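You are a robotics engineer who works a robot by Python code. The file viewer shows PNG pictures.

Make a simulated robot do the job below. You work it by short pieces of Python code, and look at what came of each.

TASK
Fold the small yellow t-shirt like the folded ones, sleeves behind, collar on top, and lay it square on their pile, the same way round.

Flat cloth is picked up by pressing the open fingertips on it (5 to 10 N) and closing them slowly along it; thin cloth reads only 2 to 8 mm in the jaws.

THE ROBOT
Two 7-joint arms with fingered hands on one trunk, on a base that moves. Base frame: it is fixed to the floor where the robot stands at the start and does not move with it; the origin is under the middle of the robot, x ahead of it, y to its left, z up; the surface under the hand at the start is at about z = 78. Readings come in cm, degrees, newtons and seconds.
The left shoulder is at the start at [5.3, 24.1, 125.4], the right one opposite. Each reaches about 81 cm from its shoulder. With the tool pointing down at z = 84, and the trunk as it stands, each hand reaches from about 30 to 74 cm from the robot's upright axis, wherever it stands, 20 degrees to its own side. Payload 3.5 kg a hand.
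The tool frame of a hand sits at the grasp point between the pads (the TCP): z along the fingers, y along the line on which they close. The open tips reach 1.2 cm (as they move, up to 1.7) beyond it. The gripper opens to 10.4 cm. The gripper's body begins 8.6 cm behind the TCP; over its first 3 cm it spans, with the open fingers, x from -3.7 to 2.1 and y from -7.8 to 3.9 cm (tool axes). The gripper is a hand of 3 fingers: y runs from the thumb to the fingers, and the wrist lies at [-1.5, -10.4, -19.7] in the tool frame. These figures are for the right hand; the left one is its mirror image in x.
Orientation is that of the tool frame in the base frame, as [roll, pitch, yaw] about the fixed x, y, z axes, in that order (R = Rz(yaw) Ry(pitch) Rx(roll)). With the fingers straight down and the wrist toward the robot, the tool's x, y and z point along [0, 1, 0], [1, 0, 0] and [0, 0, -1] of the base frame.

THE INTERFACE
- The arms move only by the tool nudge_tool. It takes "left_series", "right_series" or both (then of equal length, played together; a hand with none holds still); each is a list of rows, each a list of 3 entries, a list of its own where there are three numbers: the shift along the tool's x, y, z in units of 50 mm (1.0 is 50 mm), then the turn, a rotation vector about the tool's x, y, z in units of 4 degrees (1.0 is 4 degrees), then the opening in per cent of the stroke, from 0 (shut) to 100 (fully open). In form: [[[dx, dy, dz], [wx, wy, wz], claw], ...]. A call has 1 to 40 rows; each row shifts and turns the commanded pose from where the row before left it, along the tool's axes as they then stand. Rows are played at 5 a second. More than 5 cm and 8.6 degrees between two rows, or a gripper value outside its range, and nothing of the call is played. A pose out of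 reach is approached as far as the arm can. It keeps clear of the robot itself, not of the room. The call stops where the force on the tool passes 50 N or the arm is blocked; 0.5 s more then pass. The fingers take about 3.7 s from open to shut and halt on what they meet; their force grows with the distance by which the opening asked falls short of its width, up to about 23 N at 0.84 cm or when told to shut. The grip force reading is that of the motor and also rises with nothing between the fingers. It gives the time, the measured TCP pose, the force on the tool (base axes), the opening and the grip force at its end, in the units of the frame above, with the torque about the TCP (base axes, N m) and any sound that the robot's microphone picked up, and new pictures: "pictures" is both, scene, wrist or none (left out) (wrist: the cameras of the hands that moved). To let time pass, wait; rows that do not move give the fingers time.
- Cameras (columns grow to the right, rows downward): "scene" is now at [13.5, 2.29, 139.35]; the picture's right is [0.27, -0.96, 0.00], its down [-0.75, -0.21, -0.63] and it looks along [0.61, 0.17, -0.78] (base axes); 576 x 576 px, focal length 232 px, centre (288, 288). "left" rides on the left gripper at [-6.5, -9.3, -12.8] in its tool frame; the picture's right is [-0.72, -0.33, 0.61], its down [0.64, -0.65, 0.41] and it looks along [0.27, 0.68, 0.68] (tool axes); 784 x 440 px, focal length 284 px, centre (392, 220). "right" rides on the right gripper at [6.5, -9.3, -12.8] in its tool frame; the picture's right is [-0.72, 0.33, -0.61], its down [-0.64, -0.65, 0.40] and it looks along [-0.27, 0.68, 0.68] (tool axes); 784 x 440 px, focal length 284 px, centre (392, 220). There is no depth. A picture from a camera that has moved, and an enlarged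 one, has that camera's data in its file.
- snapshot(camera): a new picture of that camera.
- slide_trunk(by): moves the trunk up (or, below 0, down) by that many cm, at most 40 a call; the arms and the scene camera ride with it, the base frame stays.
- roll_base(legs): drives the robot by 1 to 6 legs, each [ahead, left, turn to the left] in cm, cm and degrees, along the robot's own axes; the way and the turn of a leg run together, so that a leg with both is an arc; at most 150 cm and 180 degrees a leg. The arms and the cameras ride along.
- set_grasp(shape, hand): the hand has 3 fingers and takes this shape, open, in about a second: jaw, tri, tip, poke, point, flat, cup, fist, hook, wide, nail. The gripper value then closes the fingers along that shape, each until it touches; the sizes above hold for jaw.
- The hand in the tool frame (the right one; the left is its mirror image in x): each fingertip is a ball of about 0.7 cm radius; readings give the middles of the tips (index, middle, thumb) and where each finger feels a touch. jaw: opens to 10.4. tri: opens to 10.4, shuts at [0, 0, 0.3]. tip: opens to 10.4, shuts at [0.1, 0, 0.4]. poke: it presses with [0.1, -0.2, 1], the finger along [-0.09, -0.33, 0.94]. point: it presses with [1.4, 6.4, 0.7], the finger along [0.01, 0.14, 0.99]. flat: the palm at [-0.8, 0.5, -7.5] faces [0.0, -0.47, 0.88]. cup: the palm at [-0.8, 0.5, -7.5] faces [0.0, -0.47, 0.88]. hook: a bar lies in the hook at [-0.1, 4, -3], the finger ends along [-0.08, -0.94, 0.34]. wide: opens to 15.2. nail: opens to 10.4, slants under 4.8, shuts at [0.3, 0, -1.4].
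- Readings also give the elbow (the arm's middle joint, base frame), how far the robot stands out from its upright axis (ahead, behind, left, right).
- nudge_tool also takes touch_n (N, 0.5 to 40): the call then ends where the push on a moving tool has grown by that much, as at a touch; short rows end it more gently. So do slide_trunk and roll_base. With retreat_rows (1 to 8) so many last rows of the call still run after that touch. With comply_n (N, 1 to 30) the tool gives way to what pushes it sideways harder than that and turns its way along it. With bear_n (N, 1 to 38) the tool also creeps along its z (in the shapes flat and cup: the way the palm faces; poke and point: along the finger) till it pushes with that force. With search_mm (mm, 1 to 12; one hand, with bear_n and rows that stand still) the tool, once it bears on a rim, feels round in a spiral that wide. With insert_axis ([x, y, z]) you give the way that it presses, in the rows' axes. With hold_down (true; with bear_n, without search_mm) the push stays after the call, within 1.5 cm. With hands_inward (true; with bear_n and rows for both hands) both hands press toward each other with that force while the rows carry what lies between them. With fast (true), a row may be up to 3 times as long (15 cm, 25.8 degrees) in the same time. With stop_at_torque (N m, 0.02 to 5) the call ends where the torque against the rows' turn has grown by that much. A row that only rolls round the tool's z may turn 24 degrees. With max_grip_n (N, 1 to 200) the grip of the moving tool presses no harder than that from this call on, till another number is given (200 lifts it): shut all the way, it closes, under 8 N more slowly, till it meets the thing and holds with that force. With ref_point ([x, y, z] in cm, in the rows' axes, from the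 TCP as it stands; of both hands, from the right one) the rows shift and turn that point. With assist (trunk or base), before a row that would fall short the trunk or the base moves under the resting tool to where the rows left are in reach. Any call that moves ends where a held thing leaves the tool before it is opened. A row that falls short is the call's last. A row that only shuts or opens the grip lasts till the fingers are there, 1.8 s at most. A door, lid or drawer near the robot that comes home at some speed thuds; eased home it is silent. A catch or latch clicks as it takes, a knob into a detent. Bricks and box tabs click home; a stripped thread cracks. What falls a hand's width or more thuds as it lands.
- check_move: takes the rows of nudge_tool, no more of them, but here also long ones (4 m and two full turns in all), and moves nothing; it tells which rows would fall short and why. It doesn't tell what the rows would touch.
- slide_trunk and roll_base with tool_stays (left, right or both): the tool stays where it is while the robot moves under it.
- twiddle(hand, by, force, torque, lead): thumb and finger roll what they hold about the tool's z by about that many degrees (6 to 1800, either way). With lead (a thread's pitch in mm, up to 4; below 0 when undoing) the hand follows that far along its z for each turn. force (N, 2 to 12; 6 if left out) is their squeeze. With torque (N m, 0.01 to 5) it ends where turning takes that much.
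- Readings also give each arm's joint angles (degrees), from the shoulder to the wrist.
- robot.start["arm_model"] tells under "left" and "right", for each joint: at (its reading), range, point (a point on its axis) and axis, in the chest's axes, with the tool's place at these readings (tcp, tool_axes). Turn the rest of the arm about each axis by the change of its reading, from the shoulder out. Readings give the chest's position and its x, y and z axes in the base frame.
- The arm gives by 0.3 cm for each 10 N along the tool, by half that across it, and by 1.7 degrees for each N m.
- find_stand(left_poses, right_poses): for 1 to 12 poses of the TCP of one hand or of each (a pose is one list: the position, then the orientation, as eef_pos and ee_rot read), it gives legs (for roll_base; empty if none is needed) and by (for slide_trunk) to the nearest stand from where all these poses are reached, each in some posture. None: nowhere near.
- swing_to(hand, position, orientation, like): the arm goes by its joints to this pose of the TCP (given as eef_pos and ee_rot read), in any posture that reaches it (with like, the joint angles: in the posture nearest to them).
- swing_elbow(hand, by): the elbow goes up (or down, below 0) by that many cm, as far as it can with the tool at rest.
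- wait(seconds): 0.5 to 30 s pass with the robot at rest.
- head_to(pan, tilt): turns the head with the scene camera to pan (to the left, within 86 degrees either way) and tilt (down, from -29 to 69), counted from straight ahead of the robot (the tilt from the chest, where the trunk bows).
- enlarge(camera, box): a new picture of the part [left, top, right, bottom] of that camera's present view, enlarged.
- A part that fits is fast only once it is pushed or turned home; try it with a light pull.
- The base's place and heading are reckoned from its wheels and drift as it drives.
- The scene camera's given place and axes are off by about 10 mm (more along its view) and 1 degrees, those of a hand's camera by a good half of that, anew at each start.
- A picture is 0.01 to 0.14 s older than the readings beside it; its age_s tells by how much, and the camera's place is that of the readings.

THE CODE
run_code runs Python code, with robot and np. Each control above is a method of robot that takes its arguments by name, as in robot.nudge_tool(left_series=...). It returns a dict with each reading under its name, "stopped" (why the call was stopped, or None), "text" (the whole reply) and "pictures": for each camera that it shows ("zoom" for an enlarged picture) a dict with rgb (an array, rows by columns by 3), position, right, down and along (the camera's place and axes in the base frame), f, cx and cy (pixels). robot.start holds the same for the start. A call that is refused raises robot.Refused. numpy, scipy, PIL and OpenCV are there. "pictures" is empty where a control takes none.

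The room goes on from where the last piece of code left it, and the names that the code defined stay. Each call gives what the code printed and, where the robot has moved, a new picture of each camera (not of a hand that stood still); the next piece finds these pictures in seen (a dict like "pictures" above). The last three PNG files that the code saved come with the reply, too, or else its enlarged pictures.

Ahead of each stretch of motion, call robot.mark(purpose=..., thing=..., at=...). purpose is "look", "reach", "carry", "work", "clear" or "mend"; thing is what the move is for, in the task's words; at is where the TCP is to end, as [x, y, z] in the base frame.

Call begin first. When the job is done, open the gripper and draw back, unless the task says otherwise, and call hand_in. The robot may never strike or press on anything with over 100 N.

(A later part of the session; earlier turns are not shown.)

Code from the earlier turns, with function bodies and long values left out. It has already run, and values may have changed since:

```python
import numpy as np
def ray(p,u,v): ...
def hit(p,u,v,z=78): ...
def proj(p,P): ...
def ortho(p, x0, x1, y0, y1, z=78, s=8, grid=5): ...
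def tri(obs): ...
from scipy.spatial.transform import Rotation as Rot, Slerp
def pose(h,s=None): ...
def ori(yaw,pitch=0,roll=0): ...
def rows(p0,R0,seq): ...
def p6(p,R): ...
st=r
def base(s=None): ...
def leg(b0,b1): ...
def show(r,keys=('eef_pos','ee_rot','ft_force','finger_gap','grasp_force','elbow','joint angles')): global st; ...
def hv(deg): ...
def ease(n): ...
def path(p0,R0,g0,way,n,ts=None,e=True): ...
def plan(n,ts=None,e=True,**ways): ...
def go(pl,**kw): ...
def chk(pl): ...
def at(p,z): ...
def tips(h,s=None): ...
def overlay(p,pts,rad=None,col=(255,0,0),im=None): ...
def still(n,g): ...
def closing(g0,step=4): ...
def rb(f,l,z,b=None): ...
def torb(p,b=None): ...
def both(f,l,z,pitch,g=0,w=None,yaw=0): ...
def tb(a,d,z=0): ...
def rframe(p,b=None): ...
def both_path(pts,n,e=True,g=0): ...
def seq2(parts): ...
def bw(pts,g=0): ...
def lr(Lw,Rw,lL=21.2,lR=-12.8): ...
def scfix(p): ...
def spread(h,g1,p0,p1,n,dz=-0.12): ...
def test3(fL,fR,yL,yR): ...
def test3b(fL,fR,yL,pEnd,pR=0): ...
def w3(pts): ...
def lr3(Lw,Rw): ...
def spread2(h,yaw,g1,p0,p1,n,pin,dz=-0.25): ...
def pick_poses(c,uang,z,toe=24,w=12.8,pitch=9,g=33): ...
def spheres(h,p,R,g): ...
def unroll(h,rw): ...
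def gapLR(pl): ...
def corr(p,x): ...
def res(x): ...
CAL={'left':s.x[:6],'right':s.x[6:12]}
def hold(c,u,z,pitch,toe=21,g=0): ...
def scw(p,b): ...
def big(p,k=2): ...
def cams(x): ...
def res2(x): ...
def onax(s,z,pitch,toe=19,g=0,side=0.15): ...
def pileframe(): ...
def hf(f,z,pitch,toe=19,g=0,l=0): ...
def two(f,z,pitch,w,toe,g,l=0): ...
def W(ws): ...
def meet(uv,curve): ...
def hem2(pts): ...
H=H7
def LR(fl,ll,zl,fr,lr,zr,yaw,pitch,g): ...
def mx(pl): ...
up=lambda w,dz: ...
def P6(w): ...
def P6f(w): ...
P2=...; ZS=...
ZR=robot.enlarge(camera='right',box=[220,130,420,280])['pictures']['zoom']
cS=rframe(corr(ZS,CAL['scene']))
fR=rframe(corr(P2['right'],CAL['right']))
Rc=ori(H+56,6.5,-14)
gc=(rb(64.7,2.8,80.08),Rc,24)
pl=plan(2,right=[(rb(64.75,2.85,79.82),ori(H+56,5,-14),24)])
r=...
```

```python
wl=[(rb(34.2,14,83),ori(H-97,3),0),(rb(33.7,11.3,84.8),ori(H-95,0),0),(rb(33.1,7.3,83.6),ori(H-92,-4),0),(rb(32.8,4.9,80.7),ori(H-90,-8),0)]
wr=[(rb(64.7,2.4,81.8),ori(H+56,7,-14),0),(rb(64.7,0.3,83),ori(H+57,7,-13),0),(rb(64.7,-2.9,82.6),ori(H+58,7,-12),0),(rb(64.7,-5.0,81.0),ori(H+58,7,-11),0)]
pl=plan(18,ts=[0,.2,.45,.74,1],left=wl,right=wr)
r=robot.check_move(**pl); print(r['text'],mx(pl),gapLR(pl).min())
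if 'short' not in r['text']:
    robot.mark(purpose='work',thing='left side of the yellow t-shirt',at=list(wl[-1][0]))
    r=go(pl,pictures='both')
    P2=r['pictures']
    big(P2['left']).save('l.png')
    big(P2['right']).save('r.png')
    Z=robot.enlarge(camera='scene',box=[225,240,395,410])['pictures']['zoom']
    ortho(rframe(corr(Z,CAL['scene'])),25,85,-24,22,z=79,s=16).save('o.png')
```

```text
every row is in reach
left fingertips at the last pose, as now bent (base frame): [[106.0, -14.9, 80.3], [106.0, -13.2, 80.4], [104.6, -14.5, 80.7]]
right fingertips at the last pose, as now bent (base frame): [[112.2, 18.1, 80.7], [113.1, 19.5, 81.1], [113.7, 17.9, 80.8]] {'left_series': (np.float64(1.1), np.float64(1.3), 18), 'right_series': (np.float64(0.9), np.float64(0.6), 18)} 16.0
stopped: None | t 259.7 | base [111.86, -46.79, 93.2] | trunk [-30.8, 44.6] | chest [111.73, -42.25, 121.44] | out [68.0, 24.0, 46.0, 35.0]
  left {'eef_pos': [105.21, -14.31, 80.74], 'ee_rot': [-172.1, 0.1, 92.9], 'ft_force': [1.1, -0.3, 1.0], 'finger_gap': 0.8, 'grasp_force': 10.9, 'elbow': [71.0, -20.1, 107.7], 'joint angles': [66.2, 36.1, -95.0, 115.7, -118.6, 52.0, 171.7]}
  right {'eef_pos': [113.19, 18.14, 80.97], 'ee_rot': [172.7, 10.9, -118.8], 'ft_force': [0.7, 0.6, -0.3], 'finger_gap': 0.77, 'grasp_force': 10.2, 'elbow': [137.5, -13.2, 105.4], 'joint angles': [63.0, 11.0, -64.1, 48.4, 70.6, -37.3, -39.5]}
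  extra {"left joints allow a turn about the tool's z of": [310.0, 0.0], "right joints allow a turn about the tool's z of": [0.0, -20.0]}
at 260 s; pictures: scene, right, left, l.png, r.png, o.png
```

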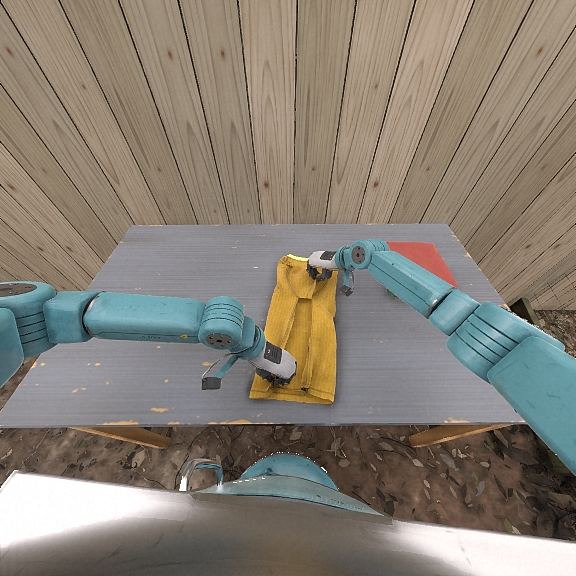

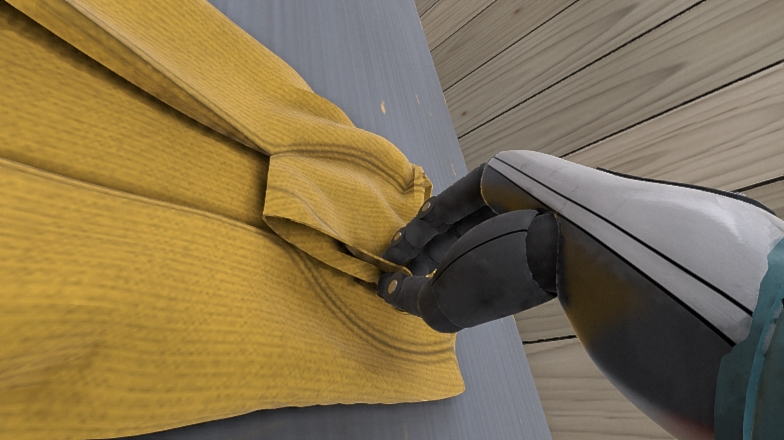

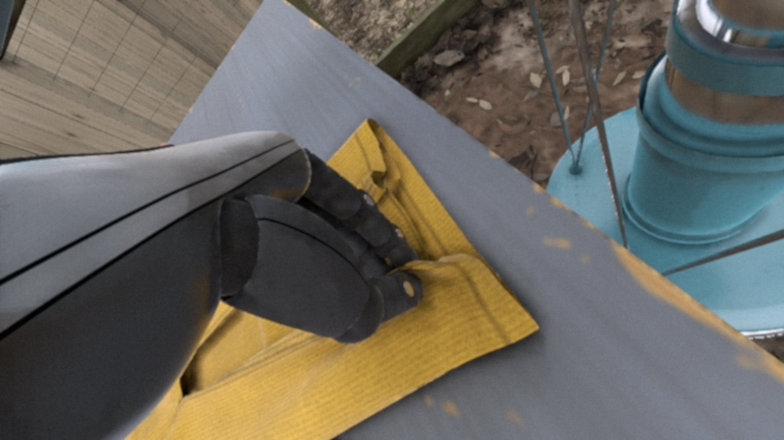

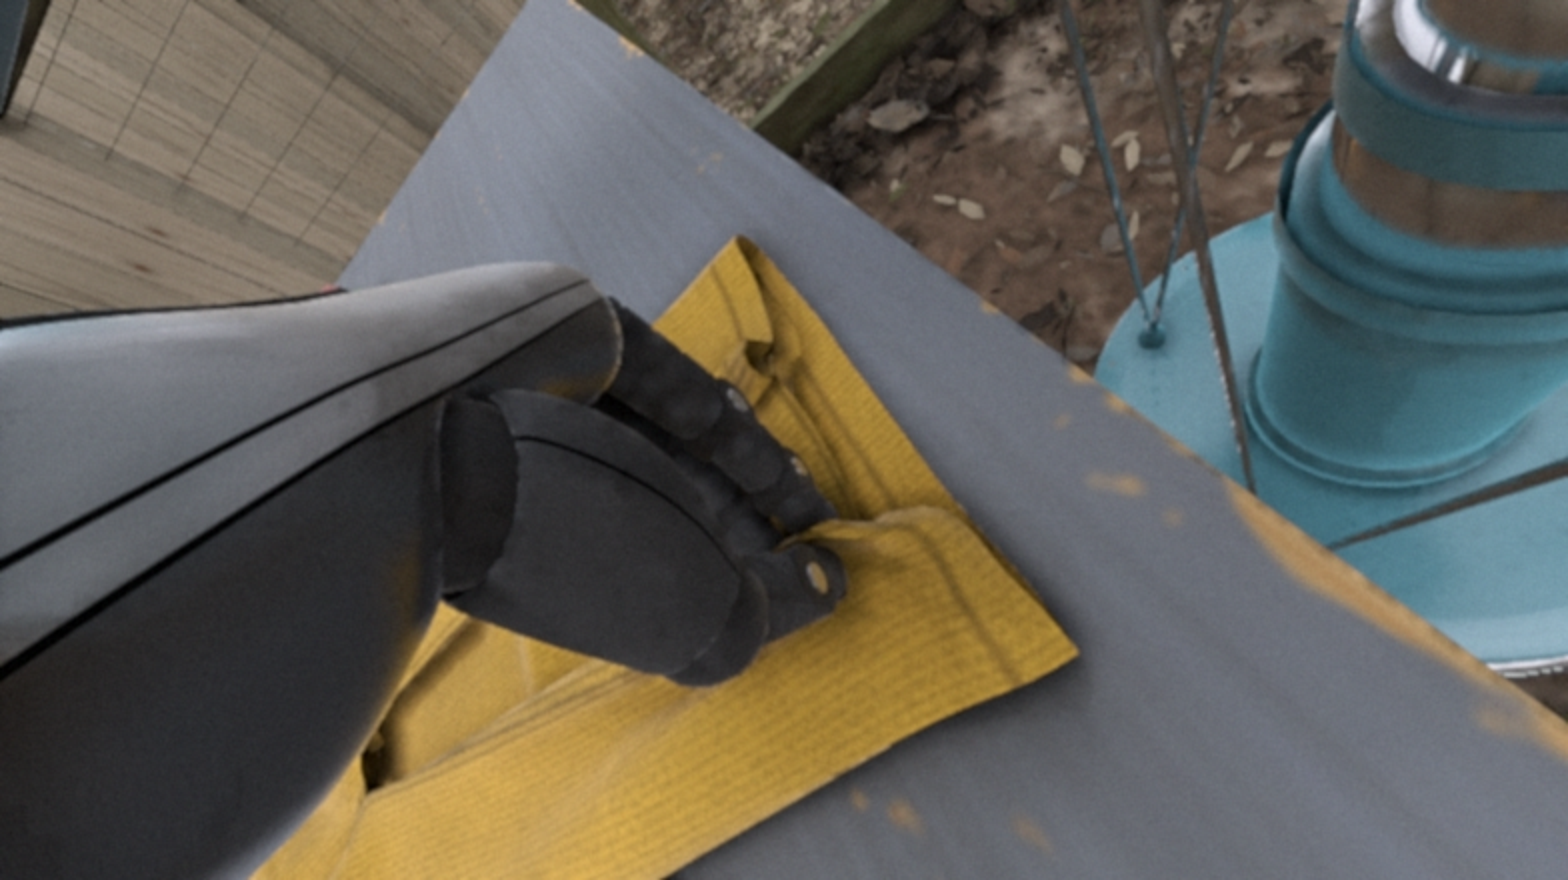

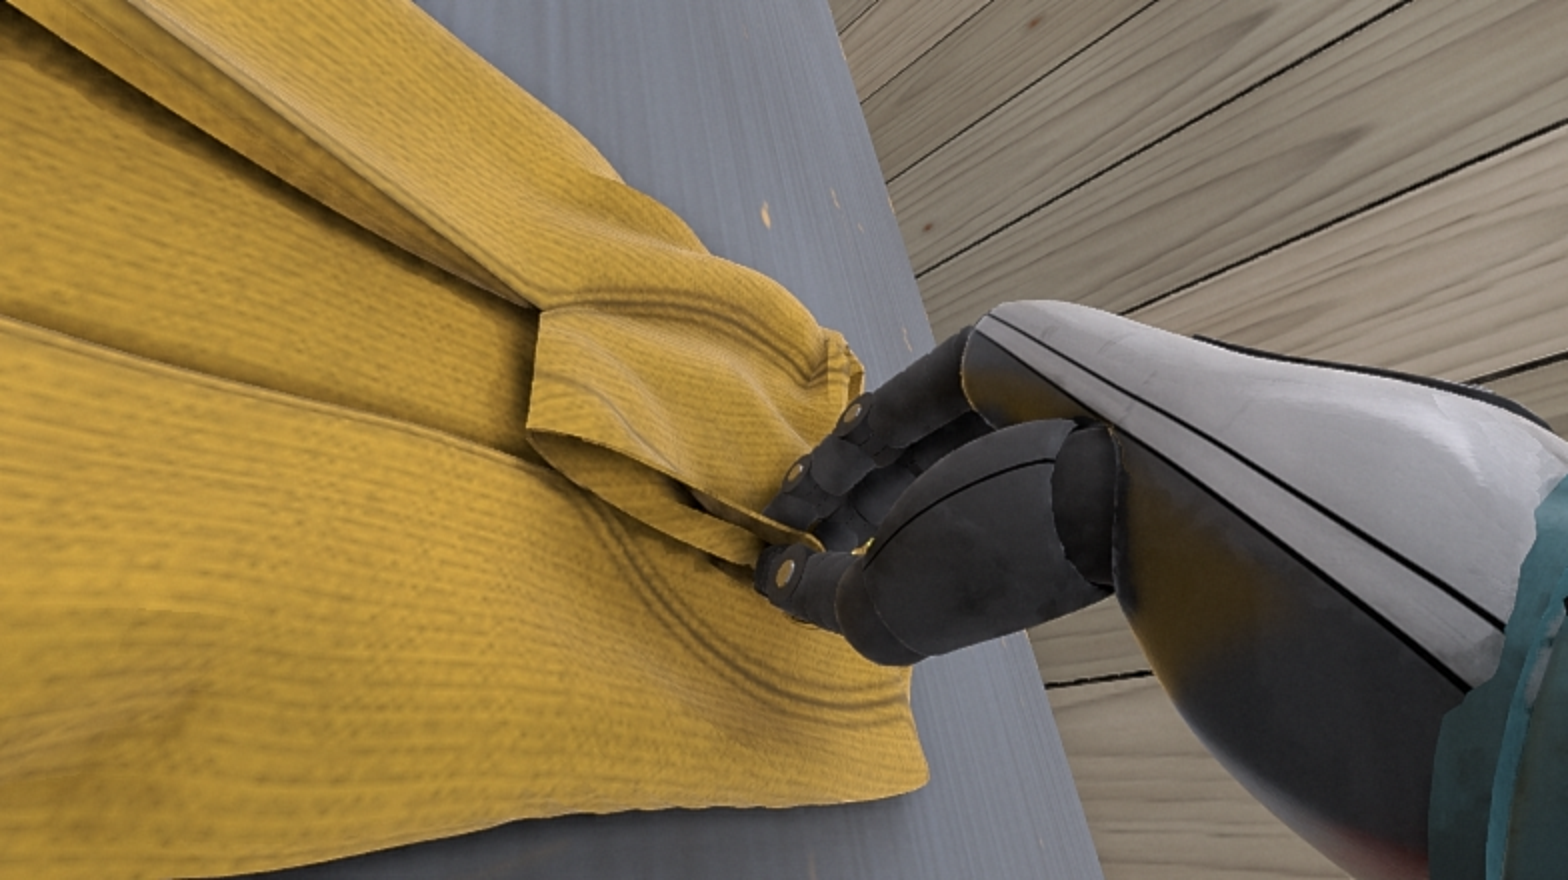

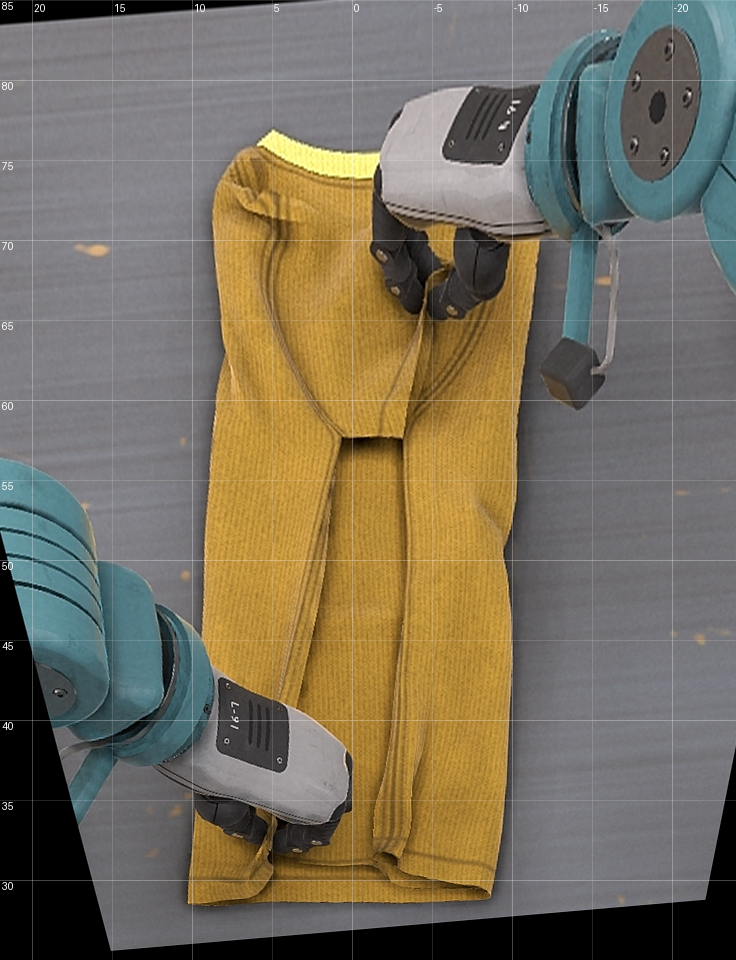

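```python
big(robot.enlarge(camera='right',box=[360,130,480,230])['pictures']['zoom']).save('r.png')
big(robot.enlarge(camera='scene',box=[268,245,318,295])['pictures']['zoom']).save('s.png')
```

```text
at 260 s; pictures: r.png, s.png
```

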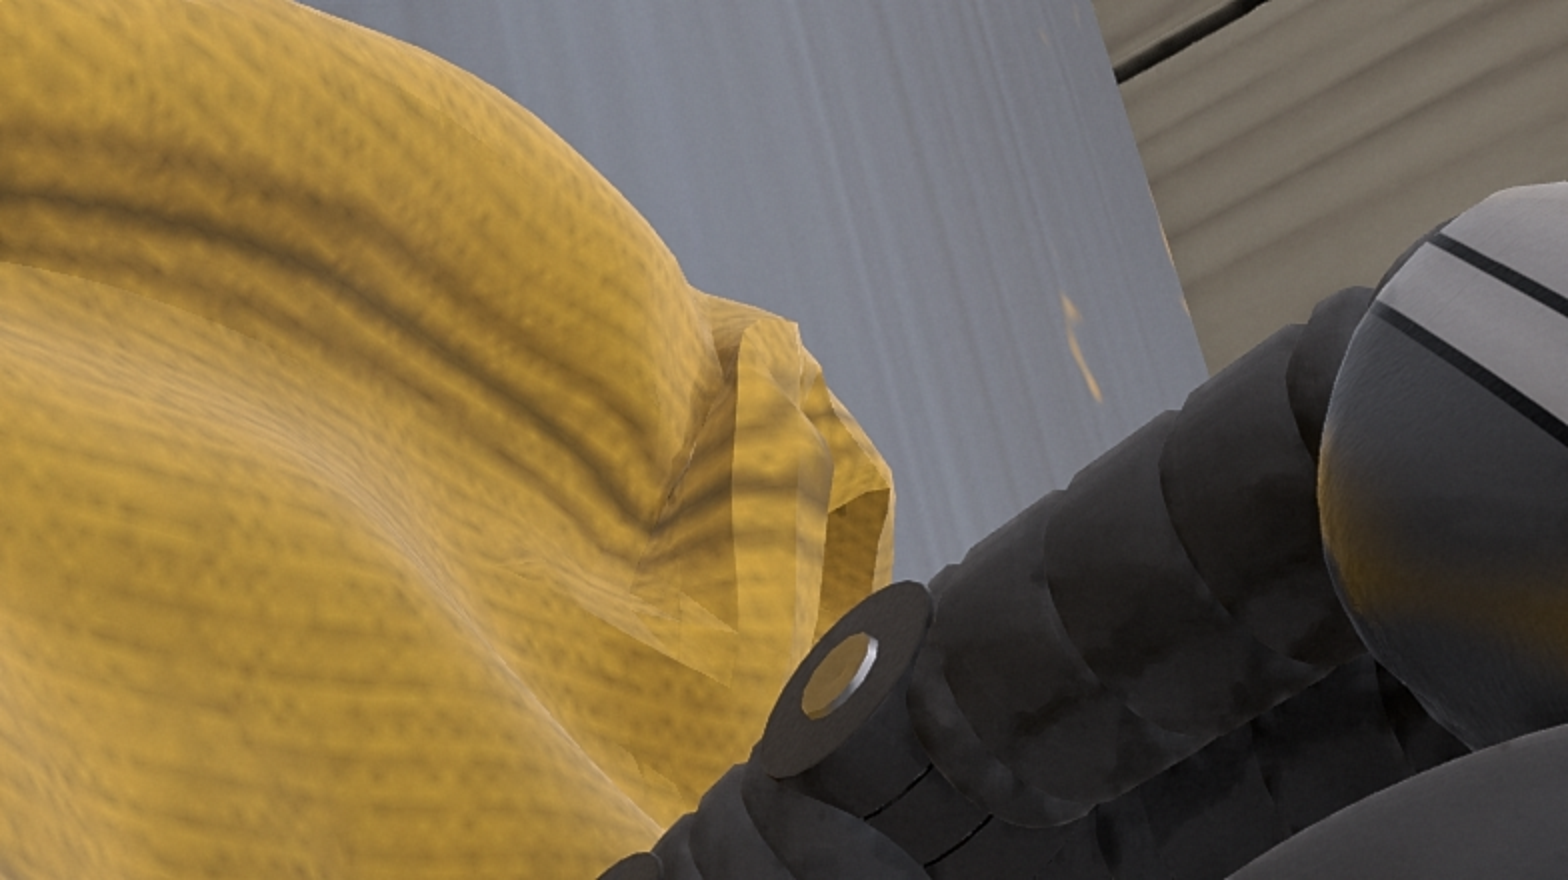

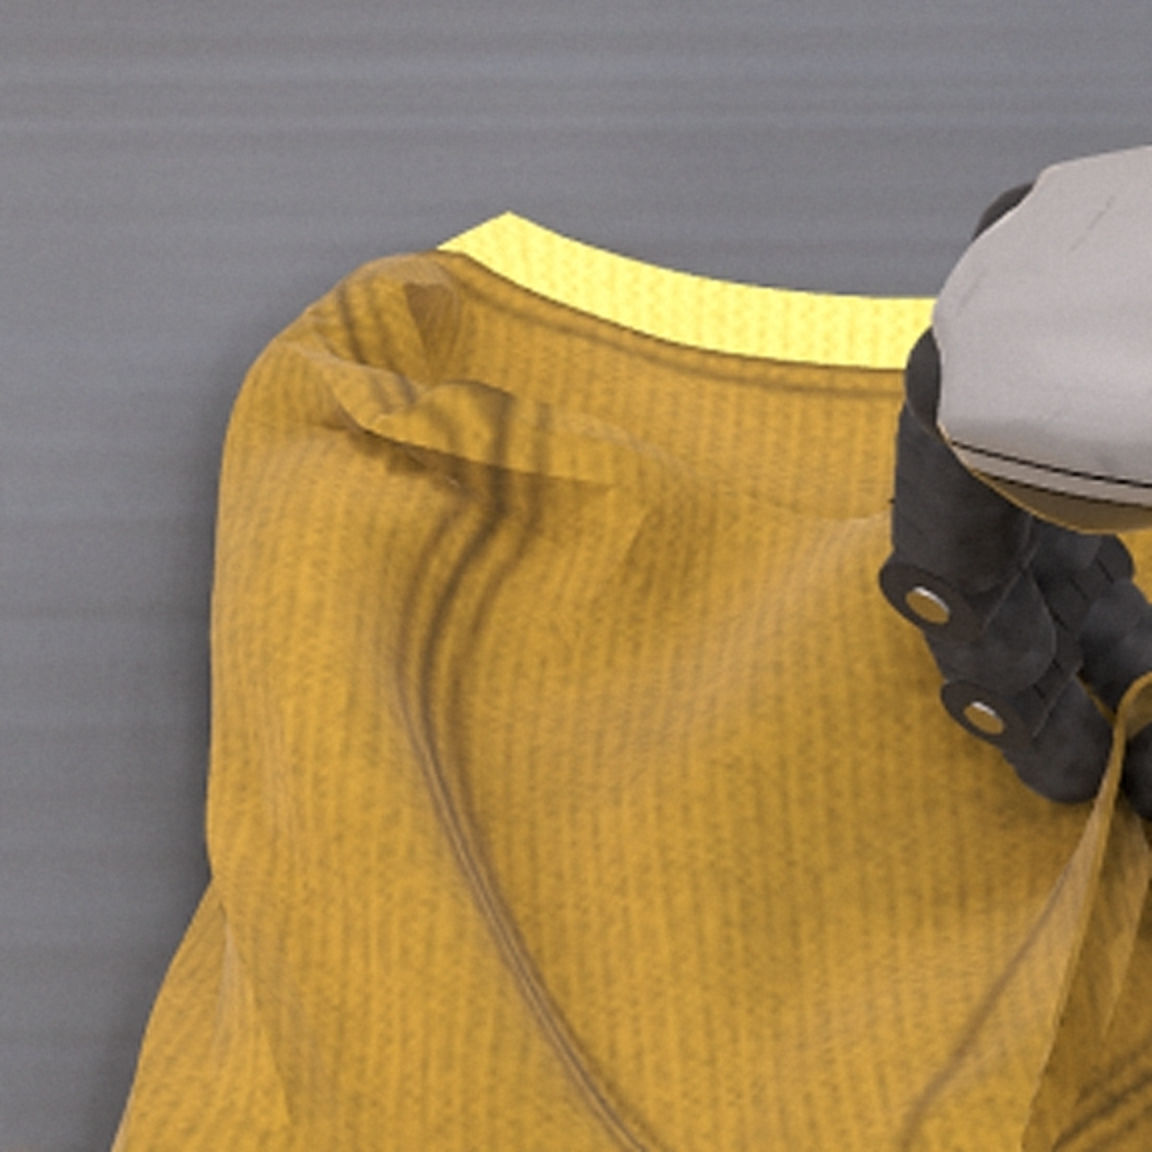

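```python
AX=H-3
def pk(f,l,z,pitch,g,toe=14,w=13.8,ax=None): return pick_poses(rb(f,l,0),AX if ax is None else ax,z,toe=toe,w=w,pitch=pitch,g=g)
for toe in (12,15,18):
    pre=pk(32.3,0.7,84,0,38,toe)
    pl=seq2([(6,{'left':[(rb(32.8,2.7,80.6),ori(H-90,-5),32)],'right':[(rb(63.9,-6.5,80.8),ori(H+58,7,-11),32)]}),
         (22,{'left':[(rb(33.2,1.8,83),ori(H-88,-2),32),(rb(35,7,86),ori(H-50,0),35),pre[0]],'right':[(rb(62.5,-7.6,83.5),ori(H+56,7,-9),32),(rb(46,-10,87),ori(H+32,3,-3),35),pre[1]]},[0,.16,.55,1]),
         (5,W([pk(30,0.8,79.5,4,38,toe)]))])
    r=robot.check_move(**pl); print(toe,r['text'],mx(pl),gapLR(pl))
```

```text
12 left hand would fall short: row 21, 22, 23, 24, 25, 26 (row 21: joint 5, 7 at its end (1 is at the shoulder); short by 0.2 cm and 4.0 degrees; another posture of the arm reaches the last pose; with assist the robot looks for a place from which the rows are in reach)
right hand would fall short: row 31, 32, 33 (row 31: the arm would meet the robot's body; short by 1.2 cm and 1.0 degrees; the last pose is in reach with the trunk moved by 5.0 cm; with assist the robot looks for a place from which the rows are in reach)
left fingertips at the last pose, as now bent (base frame): [[103.3, -16.3, 79.2], [101.7, -15.8, 79.3], [102.6, -17.5, 79.3]]
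right fingertips at the last pose, as now bent (base frame): [[115.6, -16.1, 79.3], [117.3, -15.9, 79.4], [116.4, -17.4, 79.4]] {'left_series': (np.float64(1.3), np.float64(5.9), 33), 'right_series': (np.float64(3.2), np.float64(3.9), 33)} [15.9 15.8 15.6 15.4 15.3 15.2 15.1 15.  14.8 14.5 14.1 13.1 12.  11.
 10.6 10.7 11.1 11.2 11.2 11.2 10.   8.   6.1  4.4  2.9  1.6  0.5 -0.2
 -0.2 -0.1  0.   0.1  0.1]
15 left hand would fall short: row 21, 22, 23, 24, 25, 26 (row 21: joint 5, 7 at its end (1 is at the shoulder); short by 0.2 cm and 4.0 degrees; another posture of the arm reaches the last pose; with assist the robot looks for a place from which the rows are in reach)
right hand would fall short: row 32, 33 (row 32: the arm would meet the robot's body; short by 1.0 cm and 1.0 degrees; the last pose is in reach with the trunk moved by 5.0 cm; with assist the robot looks for a place from which the rows are in reach)
left fingertips at the last pose, as now bent (base frame): [[103.3, -16.3, 79.2], [101.7, -15.8, 79.3], [102.5, -17.5, 79.3]]
right fingertips at the last pose, as now bent (base frame): [[115.6, -16.2, 79.3], [117.2, -15.8, 79.4], [116.4, -17.4, 79.5]] {'left_series': (np.float64(1.3), np.float64(5.9), 33), 'right_series': (np.float64(3.2), np.float64(3.9), 33)} [15.9 15.8 15.6 15.4 15.3 15.2 15.1 15.  14.8 14.5 14.1 13.1 12.  11.
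 10.6 10.7 11.1 11.2 11.3 11.2 10.4  8.6  6.9  5.3  3.9  2.6  1.7  0.9
  1.   1.1  1.2  1.3  1.4]
18 left hand would fall short: row 21, 23, 24, 25, 26 (row 21: joint 5, 7 at its end (1 is at the shoulder); short by 0.4 cm and 4.0 degrees; another posture of the arm reaches the last pose; with assist the robot looks for a place from which the rows are in reach)
left fingertips at the last pose, as now bent (base frame): [[103.4, -16.3, 79.2], [101.8, -15.7, 79.3], [102.5, -17.5, 79.3]]
right fingertips at the last pose, as now bent (base frame): [[115.5, -16.2, 79.3], [117.2, -15.8, 79.4], [116.4, -17.4, 79.4]] {'left_series': (np.float64(1.3), np.float64(5.9), 33), 'right_series': (np.float64(3.2), np.float64(3.9), 33)} [15.9 15.8 15.6 15.4 15.3 15.2 15.1 15.  14.8 14.5 14.1 13.1 12.  11.
 10.6 10.7 11.1 11.2 11.3 11.1 10.5  9.2  7.6  6.2  4.9  3.7  2.8  2.1
  2.2  2.3  2.5  2.6  2.7]
at 260 s; pictures: scene
```

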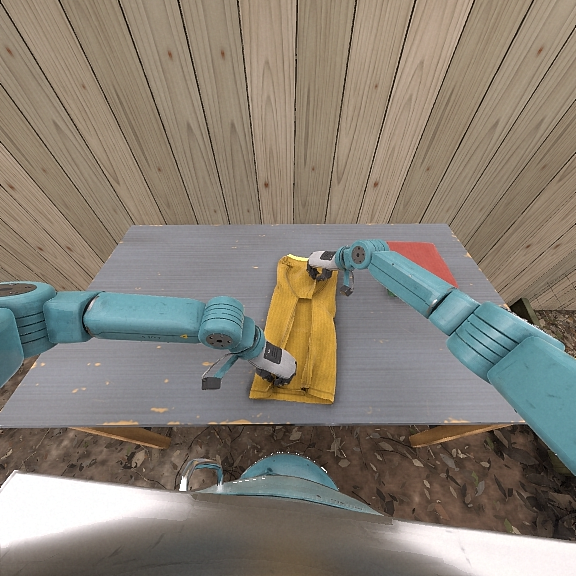

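```python
pl=seq2([(6,{'left':[(rb(32.8,2.7,80.6),ori(H-90,-5),32)],'right':[(rb(63.9,-6.5,80.8),ori(H+58,7,-11),32)]}),
         (12,{'left':[(rb(33.2,2.0,83),ori(H-88,-2),32),(rb(34.5,9,89),ori(H-78,8),38)],'right':[(rb(62.5,-7.6,83.5),ori(H+56,7,-9),32),(rb(48,-16,88),ori(H+36,3,-3),38)]},[0,.3,1])])
r=robot.check_move(**pl); print(r['text'],mx(pl))
if 'short' not in r['text']:
    robot.mark(purpose='clear',thing='yellow t-shirt',at=list(rb(34.5,9,89)))
    r=go(pl,pictures='both')
    P2=r['pictures']
    big(P2['left']).save('l.png')
    big(P2['right']).save('r.png')
    Z=robot.enlarge(camera='scene',box=[225,240,395,410])['pictures']['zoom']
    ortho(rframe(corr(Z,CAL['scene'])),25,85,-24,22,z=79,s=16).save('o.png')
```

```text
every row is in reach
left fingertips at the last pose, as now bent (base frame): [[101.9, -13.3, 88.8], [101.6, -11.6, 88.9], [100.5, -13.2, 88.8]]
right fingertips at the last pose, as now bent (base frame): [[124.2, 2.4, 87.8], [125.6, 3.4, 88.0], [125.4, 1.6, 87.9]] {'left_series': (np.float64(1.5), np.float64(2.2), 18), 'right_series': (np.float64(2.8), np.float64(3.4), 18)}
stopped: None | t 264.0 | base [111.86, -46.78, 93.2] | trunk [-30.8, 44.6] | chest [111.73, -42.21, 121.38] | out [54.0, 24.0, 54.0, 52.0]
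  left {'eef_pos': [100.9, -12.92, 88.98], 'ee_rot': [171.9, -0.2, 105.4], 'ft_force': [0.8, 0.5, -0.6], 'finger_gap': 3.88, 'grasp_force': 0.0, 'elbow': [64.1, -29.79, 106.0], 'joint angles': [43.4, 53.8, -60.5, 129.5, -112.6, 51.2, 165.3]}
  right {'eef_pos': [125.12, 2.0, 88.07], 'ee_rot': [177.3, 2.8, -140.6], 'ft_force': [0.3, 1.0, -0.7], 'finger_gap': 3.85, 'grasp_force': 0.2, 'elbow': [155.7, -22.4, 105.6], 'joint angles': [47.8, 48.2, -57.3, 116.5, 41.8, -60.6, 23.5]}
  extra {"left joints allow a turn about the tool's z of": [290.0, 0.0], "right joints allow a turn about the tool's z of": [70.0, -190.0]}
at 264 s; pictures: scene, right, left, l.png, r.png, o.png
```

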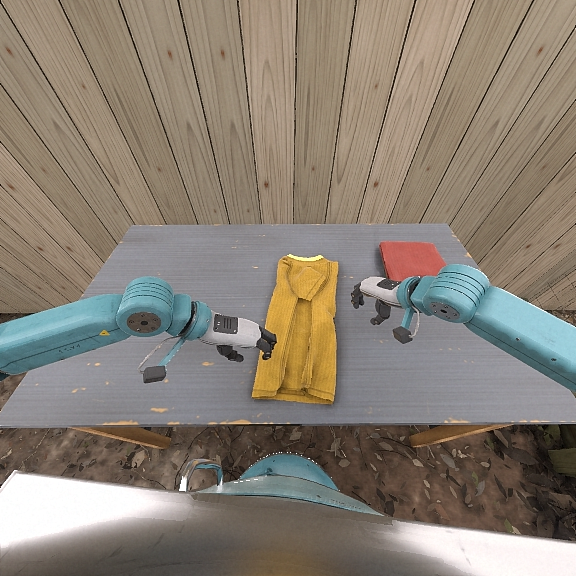

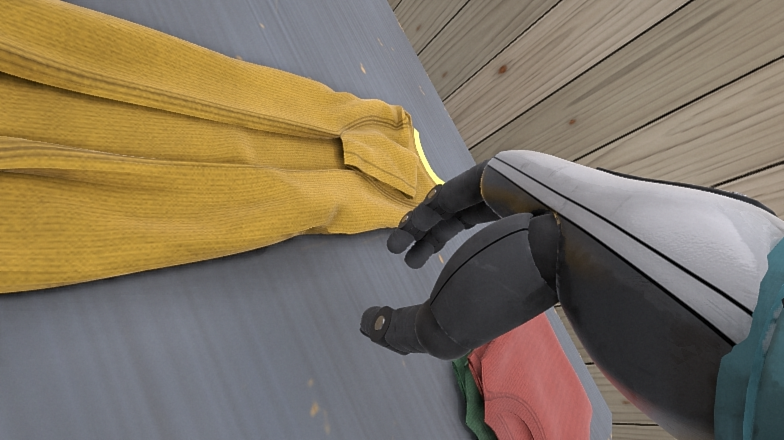

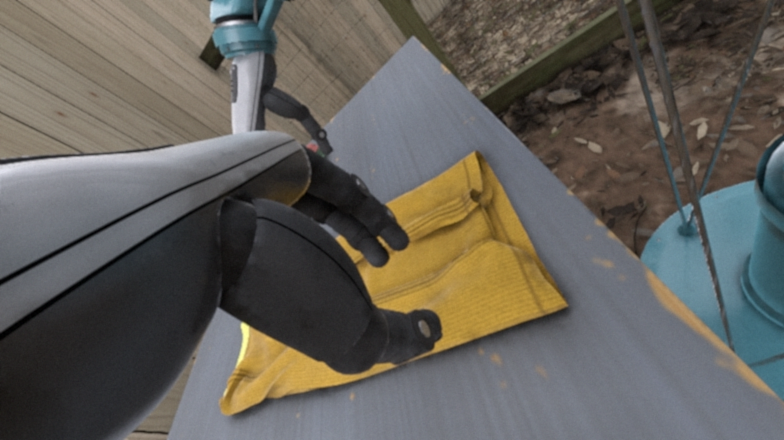

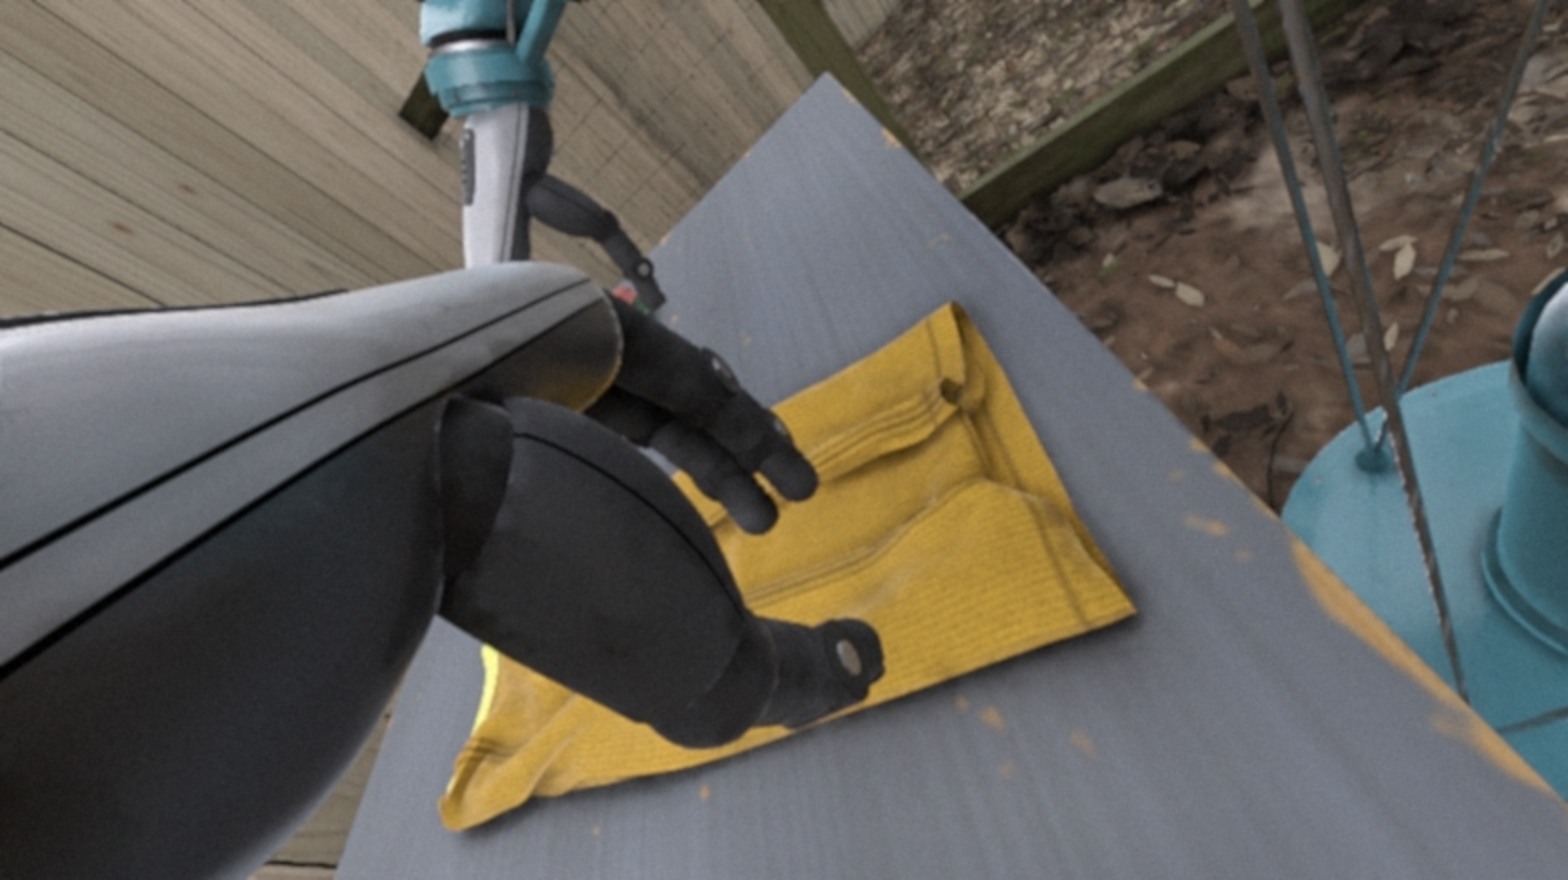

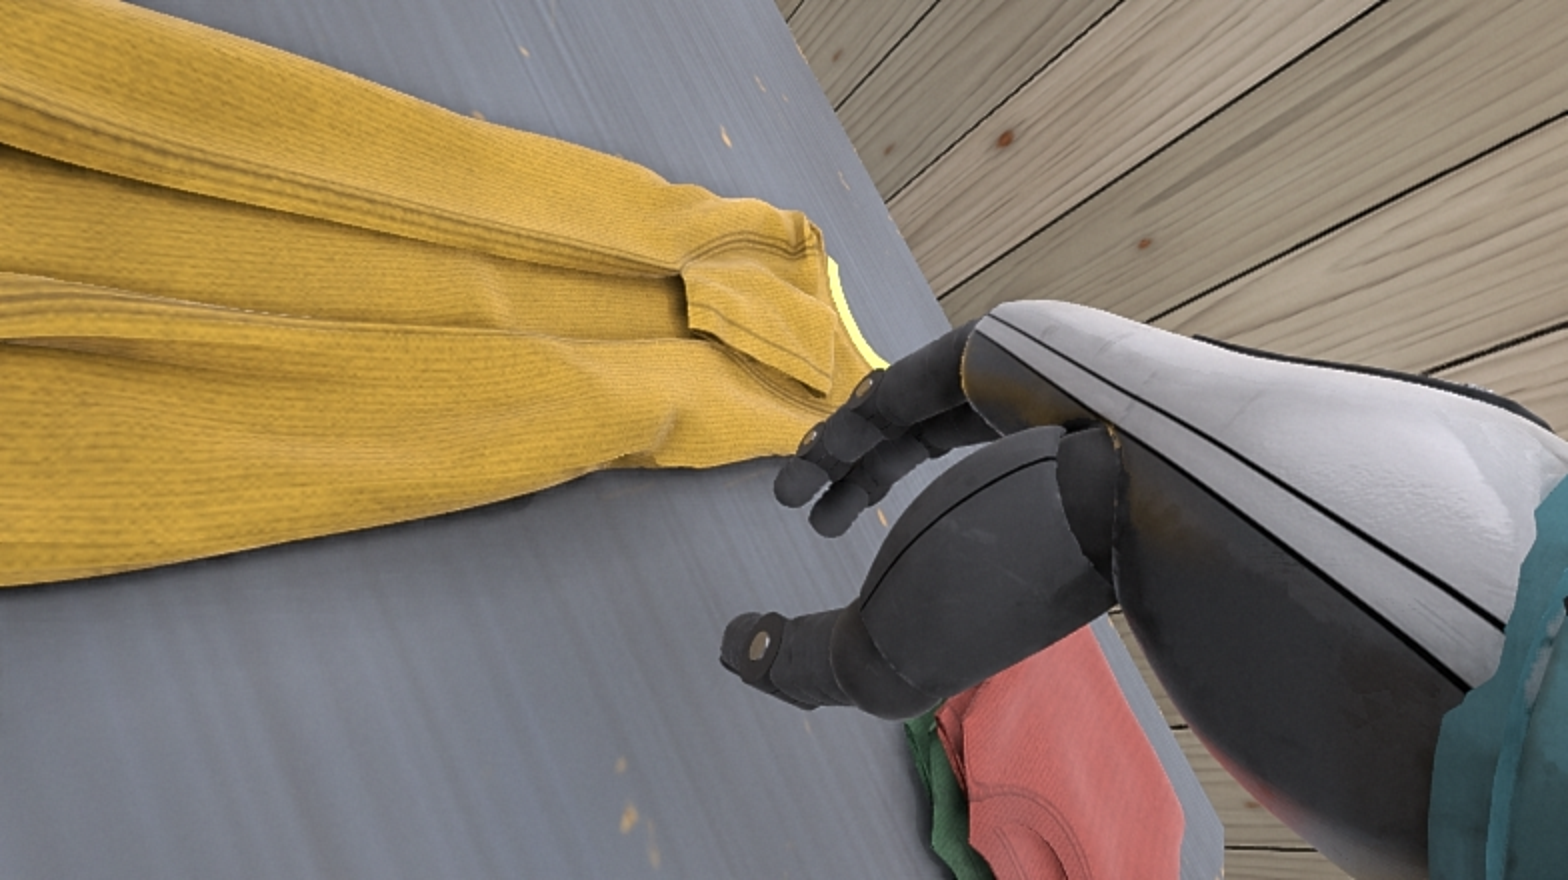

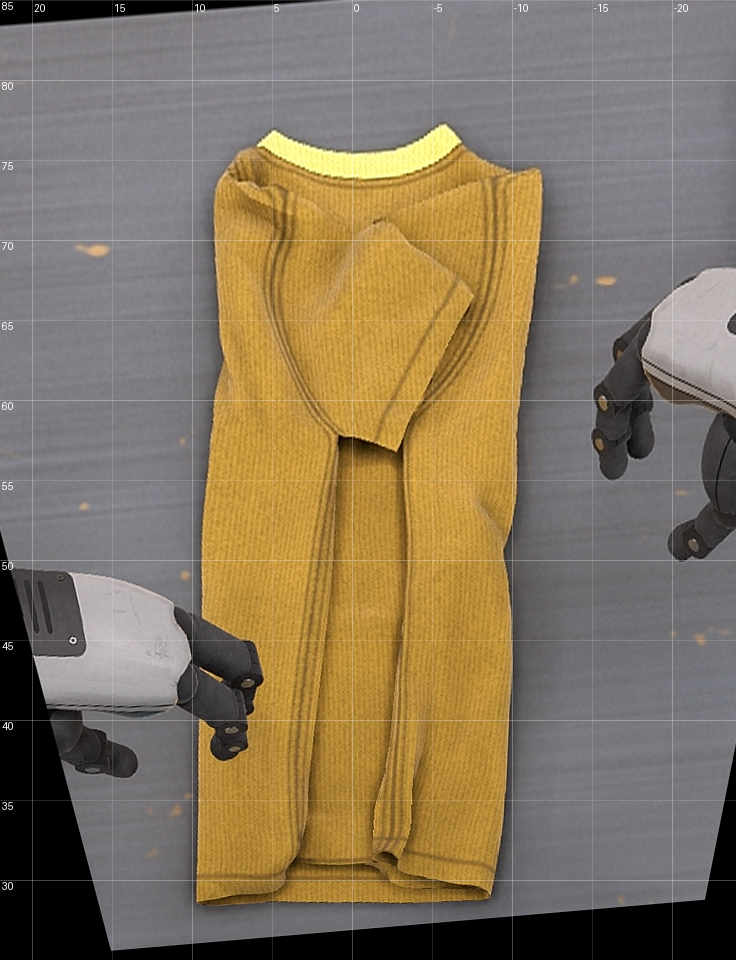

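```python
AM=robot.start['arm_model']
def fk(h,q,s=None):
    s=s or st; m=AM[h]; T=np.eye(4); pts=[]
    for a0,p,ax,qq in zip(m['at'],m['point'],m['axis'],q):
        p=np.array(p); pts.append(T[:3,:3]@p+T[:3,3])
        Rj=Rot.from_rotvec(np.array(ax)/np.linalg.norm(ax)*np.radians(qq-a0)).as_matrix()
        J=np.eye(4);J[:3,:3]=Rj;J[:3,3]=p-Rj@p; T=T@J
    C=np.array(s['chest axes']).T; c=np.array(s['chest position'])
    return c+C@(T[:3,:3]@np.array(m['tcp'])+T[:3,3]), Rot.from_matrix(C@T[:3,:3]@np.array(m['tool_axes']).T), [c+C@p for p in pts]
from scipy.optimize import least_squares
def ik(h,p,R,q0,s=None):
    rg=np.array(AM[h]['range'])
    def f(q):
        a,b,_=fk(h,q,s); return np.r_[a-p,(b*R.inv()).as_rotvec()*20,(q-np.array(q0))*0.002]
    o=least_squares(f,np.clip(q0,rg[:,0]+1,rg[:,1]-1),bounds=(rg[:,0],rg[:,1])); return o.x,np.linalg.norm(o.fun[:6])
q0=np.array(st['left_joint angles']); print(fk('left',q0)[0],st['left_eef_pos'])
like=[62,35,-100,125,-20,-85,100]
q1,e=ik('left',rb(38,9.5,88),ori(AX-20,2),like); print(q1,e)
for t in np.linspace(0,1,9):
    p,R,pts=fk('left',q0+(q1-q0)*t); print(torb(p),R.apply([0,0,1])[2].round(2),torb(pts[3]))
```

```text
[100.87 -12.88  88.96] [100.9, -12.92, 88.98]
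[  74.04   44.39 -100.03  136.01   21.31  -74.27   79.22] 0.0012346324810611205
[34.46  9.08 88.96] -0.99 [ 19.65  46.72 106.02]
[31.8   2.65 94.22] -0.89 [ 20.81  46.24 106.35]
[ 31.11  -1.48 100.05] -0.73 [ 21.97  45.75 106.79]
[ 32.77  -3.59 104.63] -0.57 [ 23.11  45.27 107.33]
[ 36.14  -4.11 106.38] -0.5 [ 24.21  44.78 107.97]
[ 39.74  -3.27 104.61] -0.56 [ 25.28  44.31 108.71]
[41.9  -0.93 99.77] -0.72 [ 26.31  43.83 109.55]
[41.38  3.27 93.47] -0.91 [ 27.28  43.37 110.48]
[38.   9.5 88. ] -1.0 [ 28.19  42.91 111.51]
at 264 s; pictures: none, as the robot has not moved
```

```python
B7=base().copy()
robot.mark(purpose='reach',thing='hem of the yellow t-shirt',at=list(rb(30,7.6,79.5,B7)))
r=robot.roll_base(legs=[[-6,0,0]]); show(r)
tp,tR=rb(38,9.5,88),ori(AX-18,2)
r=robot.swing_to(hand='left',position=list(map(float,tp)),orientation=list(map(float,tR.as_euler('xyz',degrees=True))),like=[float(x) for x in q1]); show(r)
Z=robot.enlarge(camera='scene',box=[225,230,395,400])['pictures']['zoom']
ortho(rframe(corr(Z,CAL['scene'])),28,88,-24,22,z=79,s=16).save('o.png')
PL=robot.snapshot(camera='left')['pictures']['left']; big(PL).save('l.png')
```

```text
stopped: None | t 265.2 | base [112.21, -52.69, 92.8] | trunk [-30.8, 44.6] | chest [112.06, -48.26, 121.38] | out [54.0, 24.0, 54.0, 52.0]
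  left {'eef_pos': [101.3, -18.92, 89.01], 'ee_rot': [171.9, -0.2, 105.3], 'ft_force': [1.0, -0.4, -0.3], 'finger_gap': 3.88, 'grasp_force': 0.0, 'elbow': [64.5, -35.7, 106.0], 'joint angles': [43.5, 53.7, -60.6, 129.5, -112.6, 51.2, 165.4]}
  right {'eef_pos': [125.5, -4.02, 88.1], 'ee_rot': [177.3, 2.9, -140.7], 'ft_force': [0.0, 0.6, -0.3], 'finger_gap': 3.85, 'grasp_force': 0.0, 'elbow': [156.0, -28.4, 105.6], 'joint angles': [47.8, 48.1, -57.4, 116.4, 41.8, -60.6, 23.4]}
stopped: None | t 268.7 | base [112.21, -52.72, 92.8] | trunk [-30.8, 44.6] | chest [112.06, -48.24, 121.41] | out [54.0, 24.0, 49.0, 52.0]
  left {'eef_pos': [100.84, -15.22, 88.02], 'ee_rot': [177.8, -0.1, 162.2], 'ft_force': [0.9, -0.5, -0.2], 'finger_gap': 3.88, 'grasp_force': 0.1, 'elbow': [68.2, -27.3, 110.1], 'joint angles': [70.0, 43.5, -96.0, 135.7, 20.4, -77.6, 78.6]}
  right {'eef_pos': [125.49, -4.01, 88.07], 'ee_rot': [177.3, 2.9, -140.7], 'ft_force': [0.2, 0.6, -0.6], 'finger_gap': 3.85, 'grasp_force': 0.0, 'elbow': [156.0, -28.5, 105.6], 'joint angles': [47.8, 48.1, -57.4, 116.4, 41.8, -60.6, 23.4]}
at 269 s; pictures: scene, right, left, o.png, l.png
```

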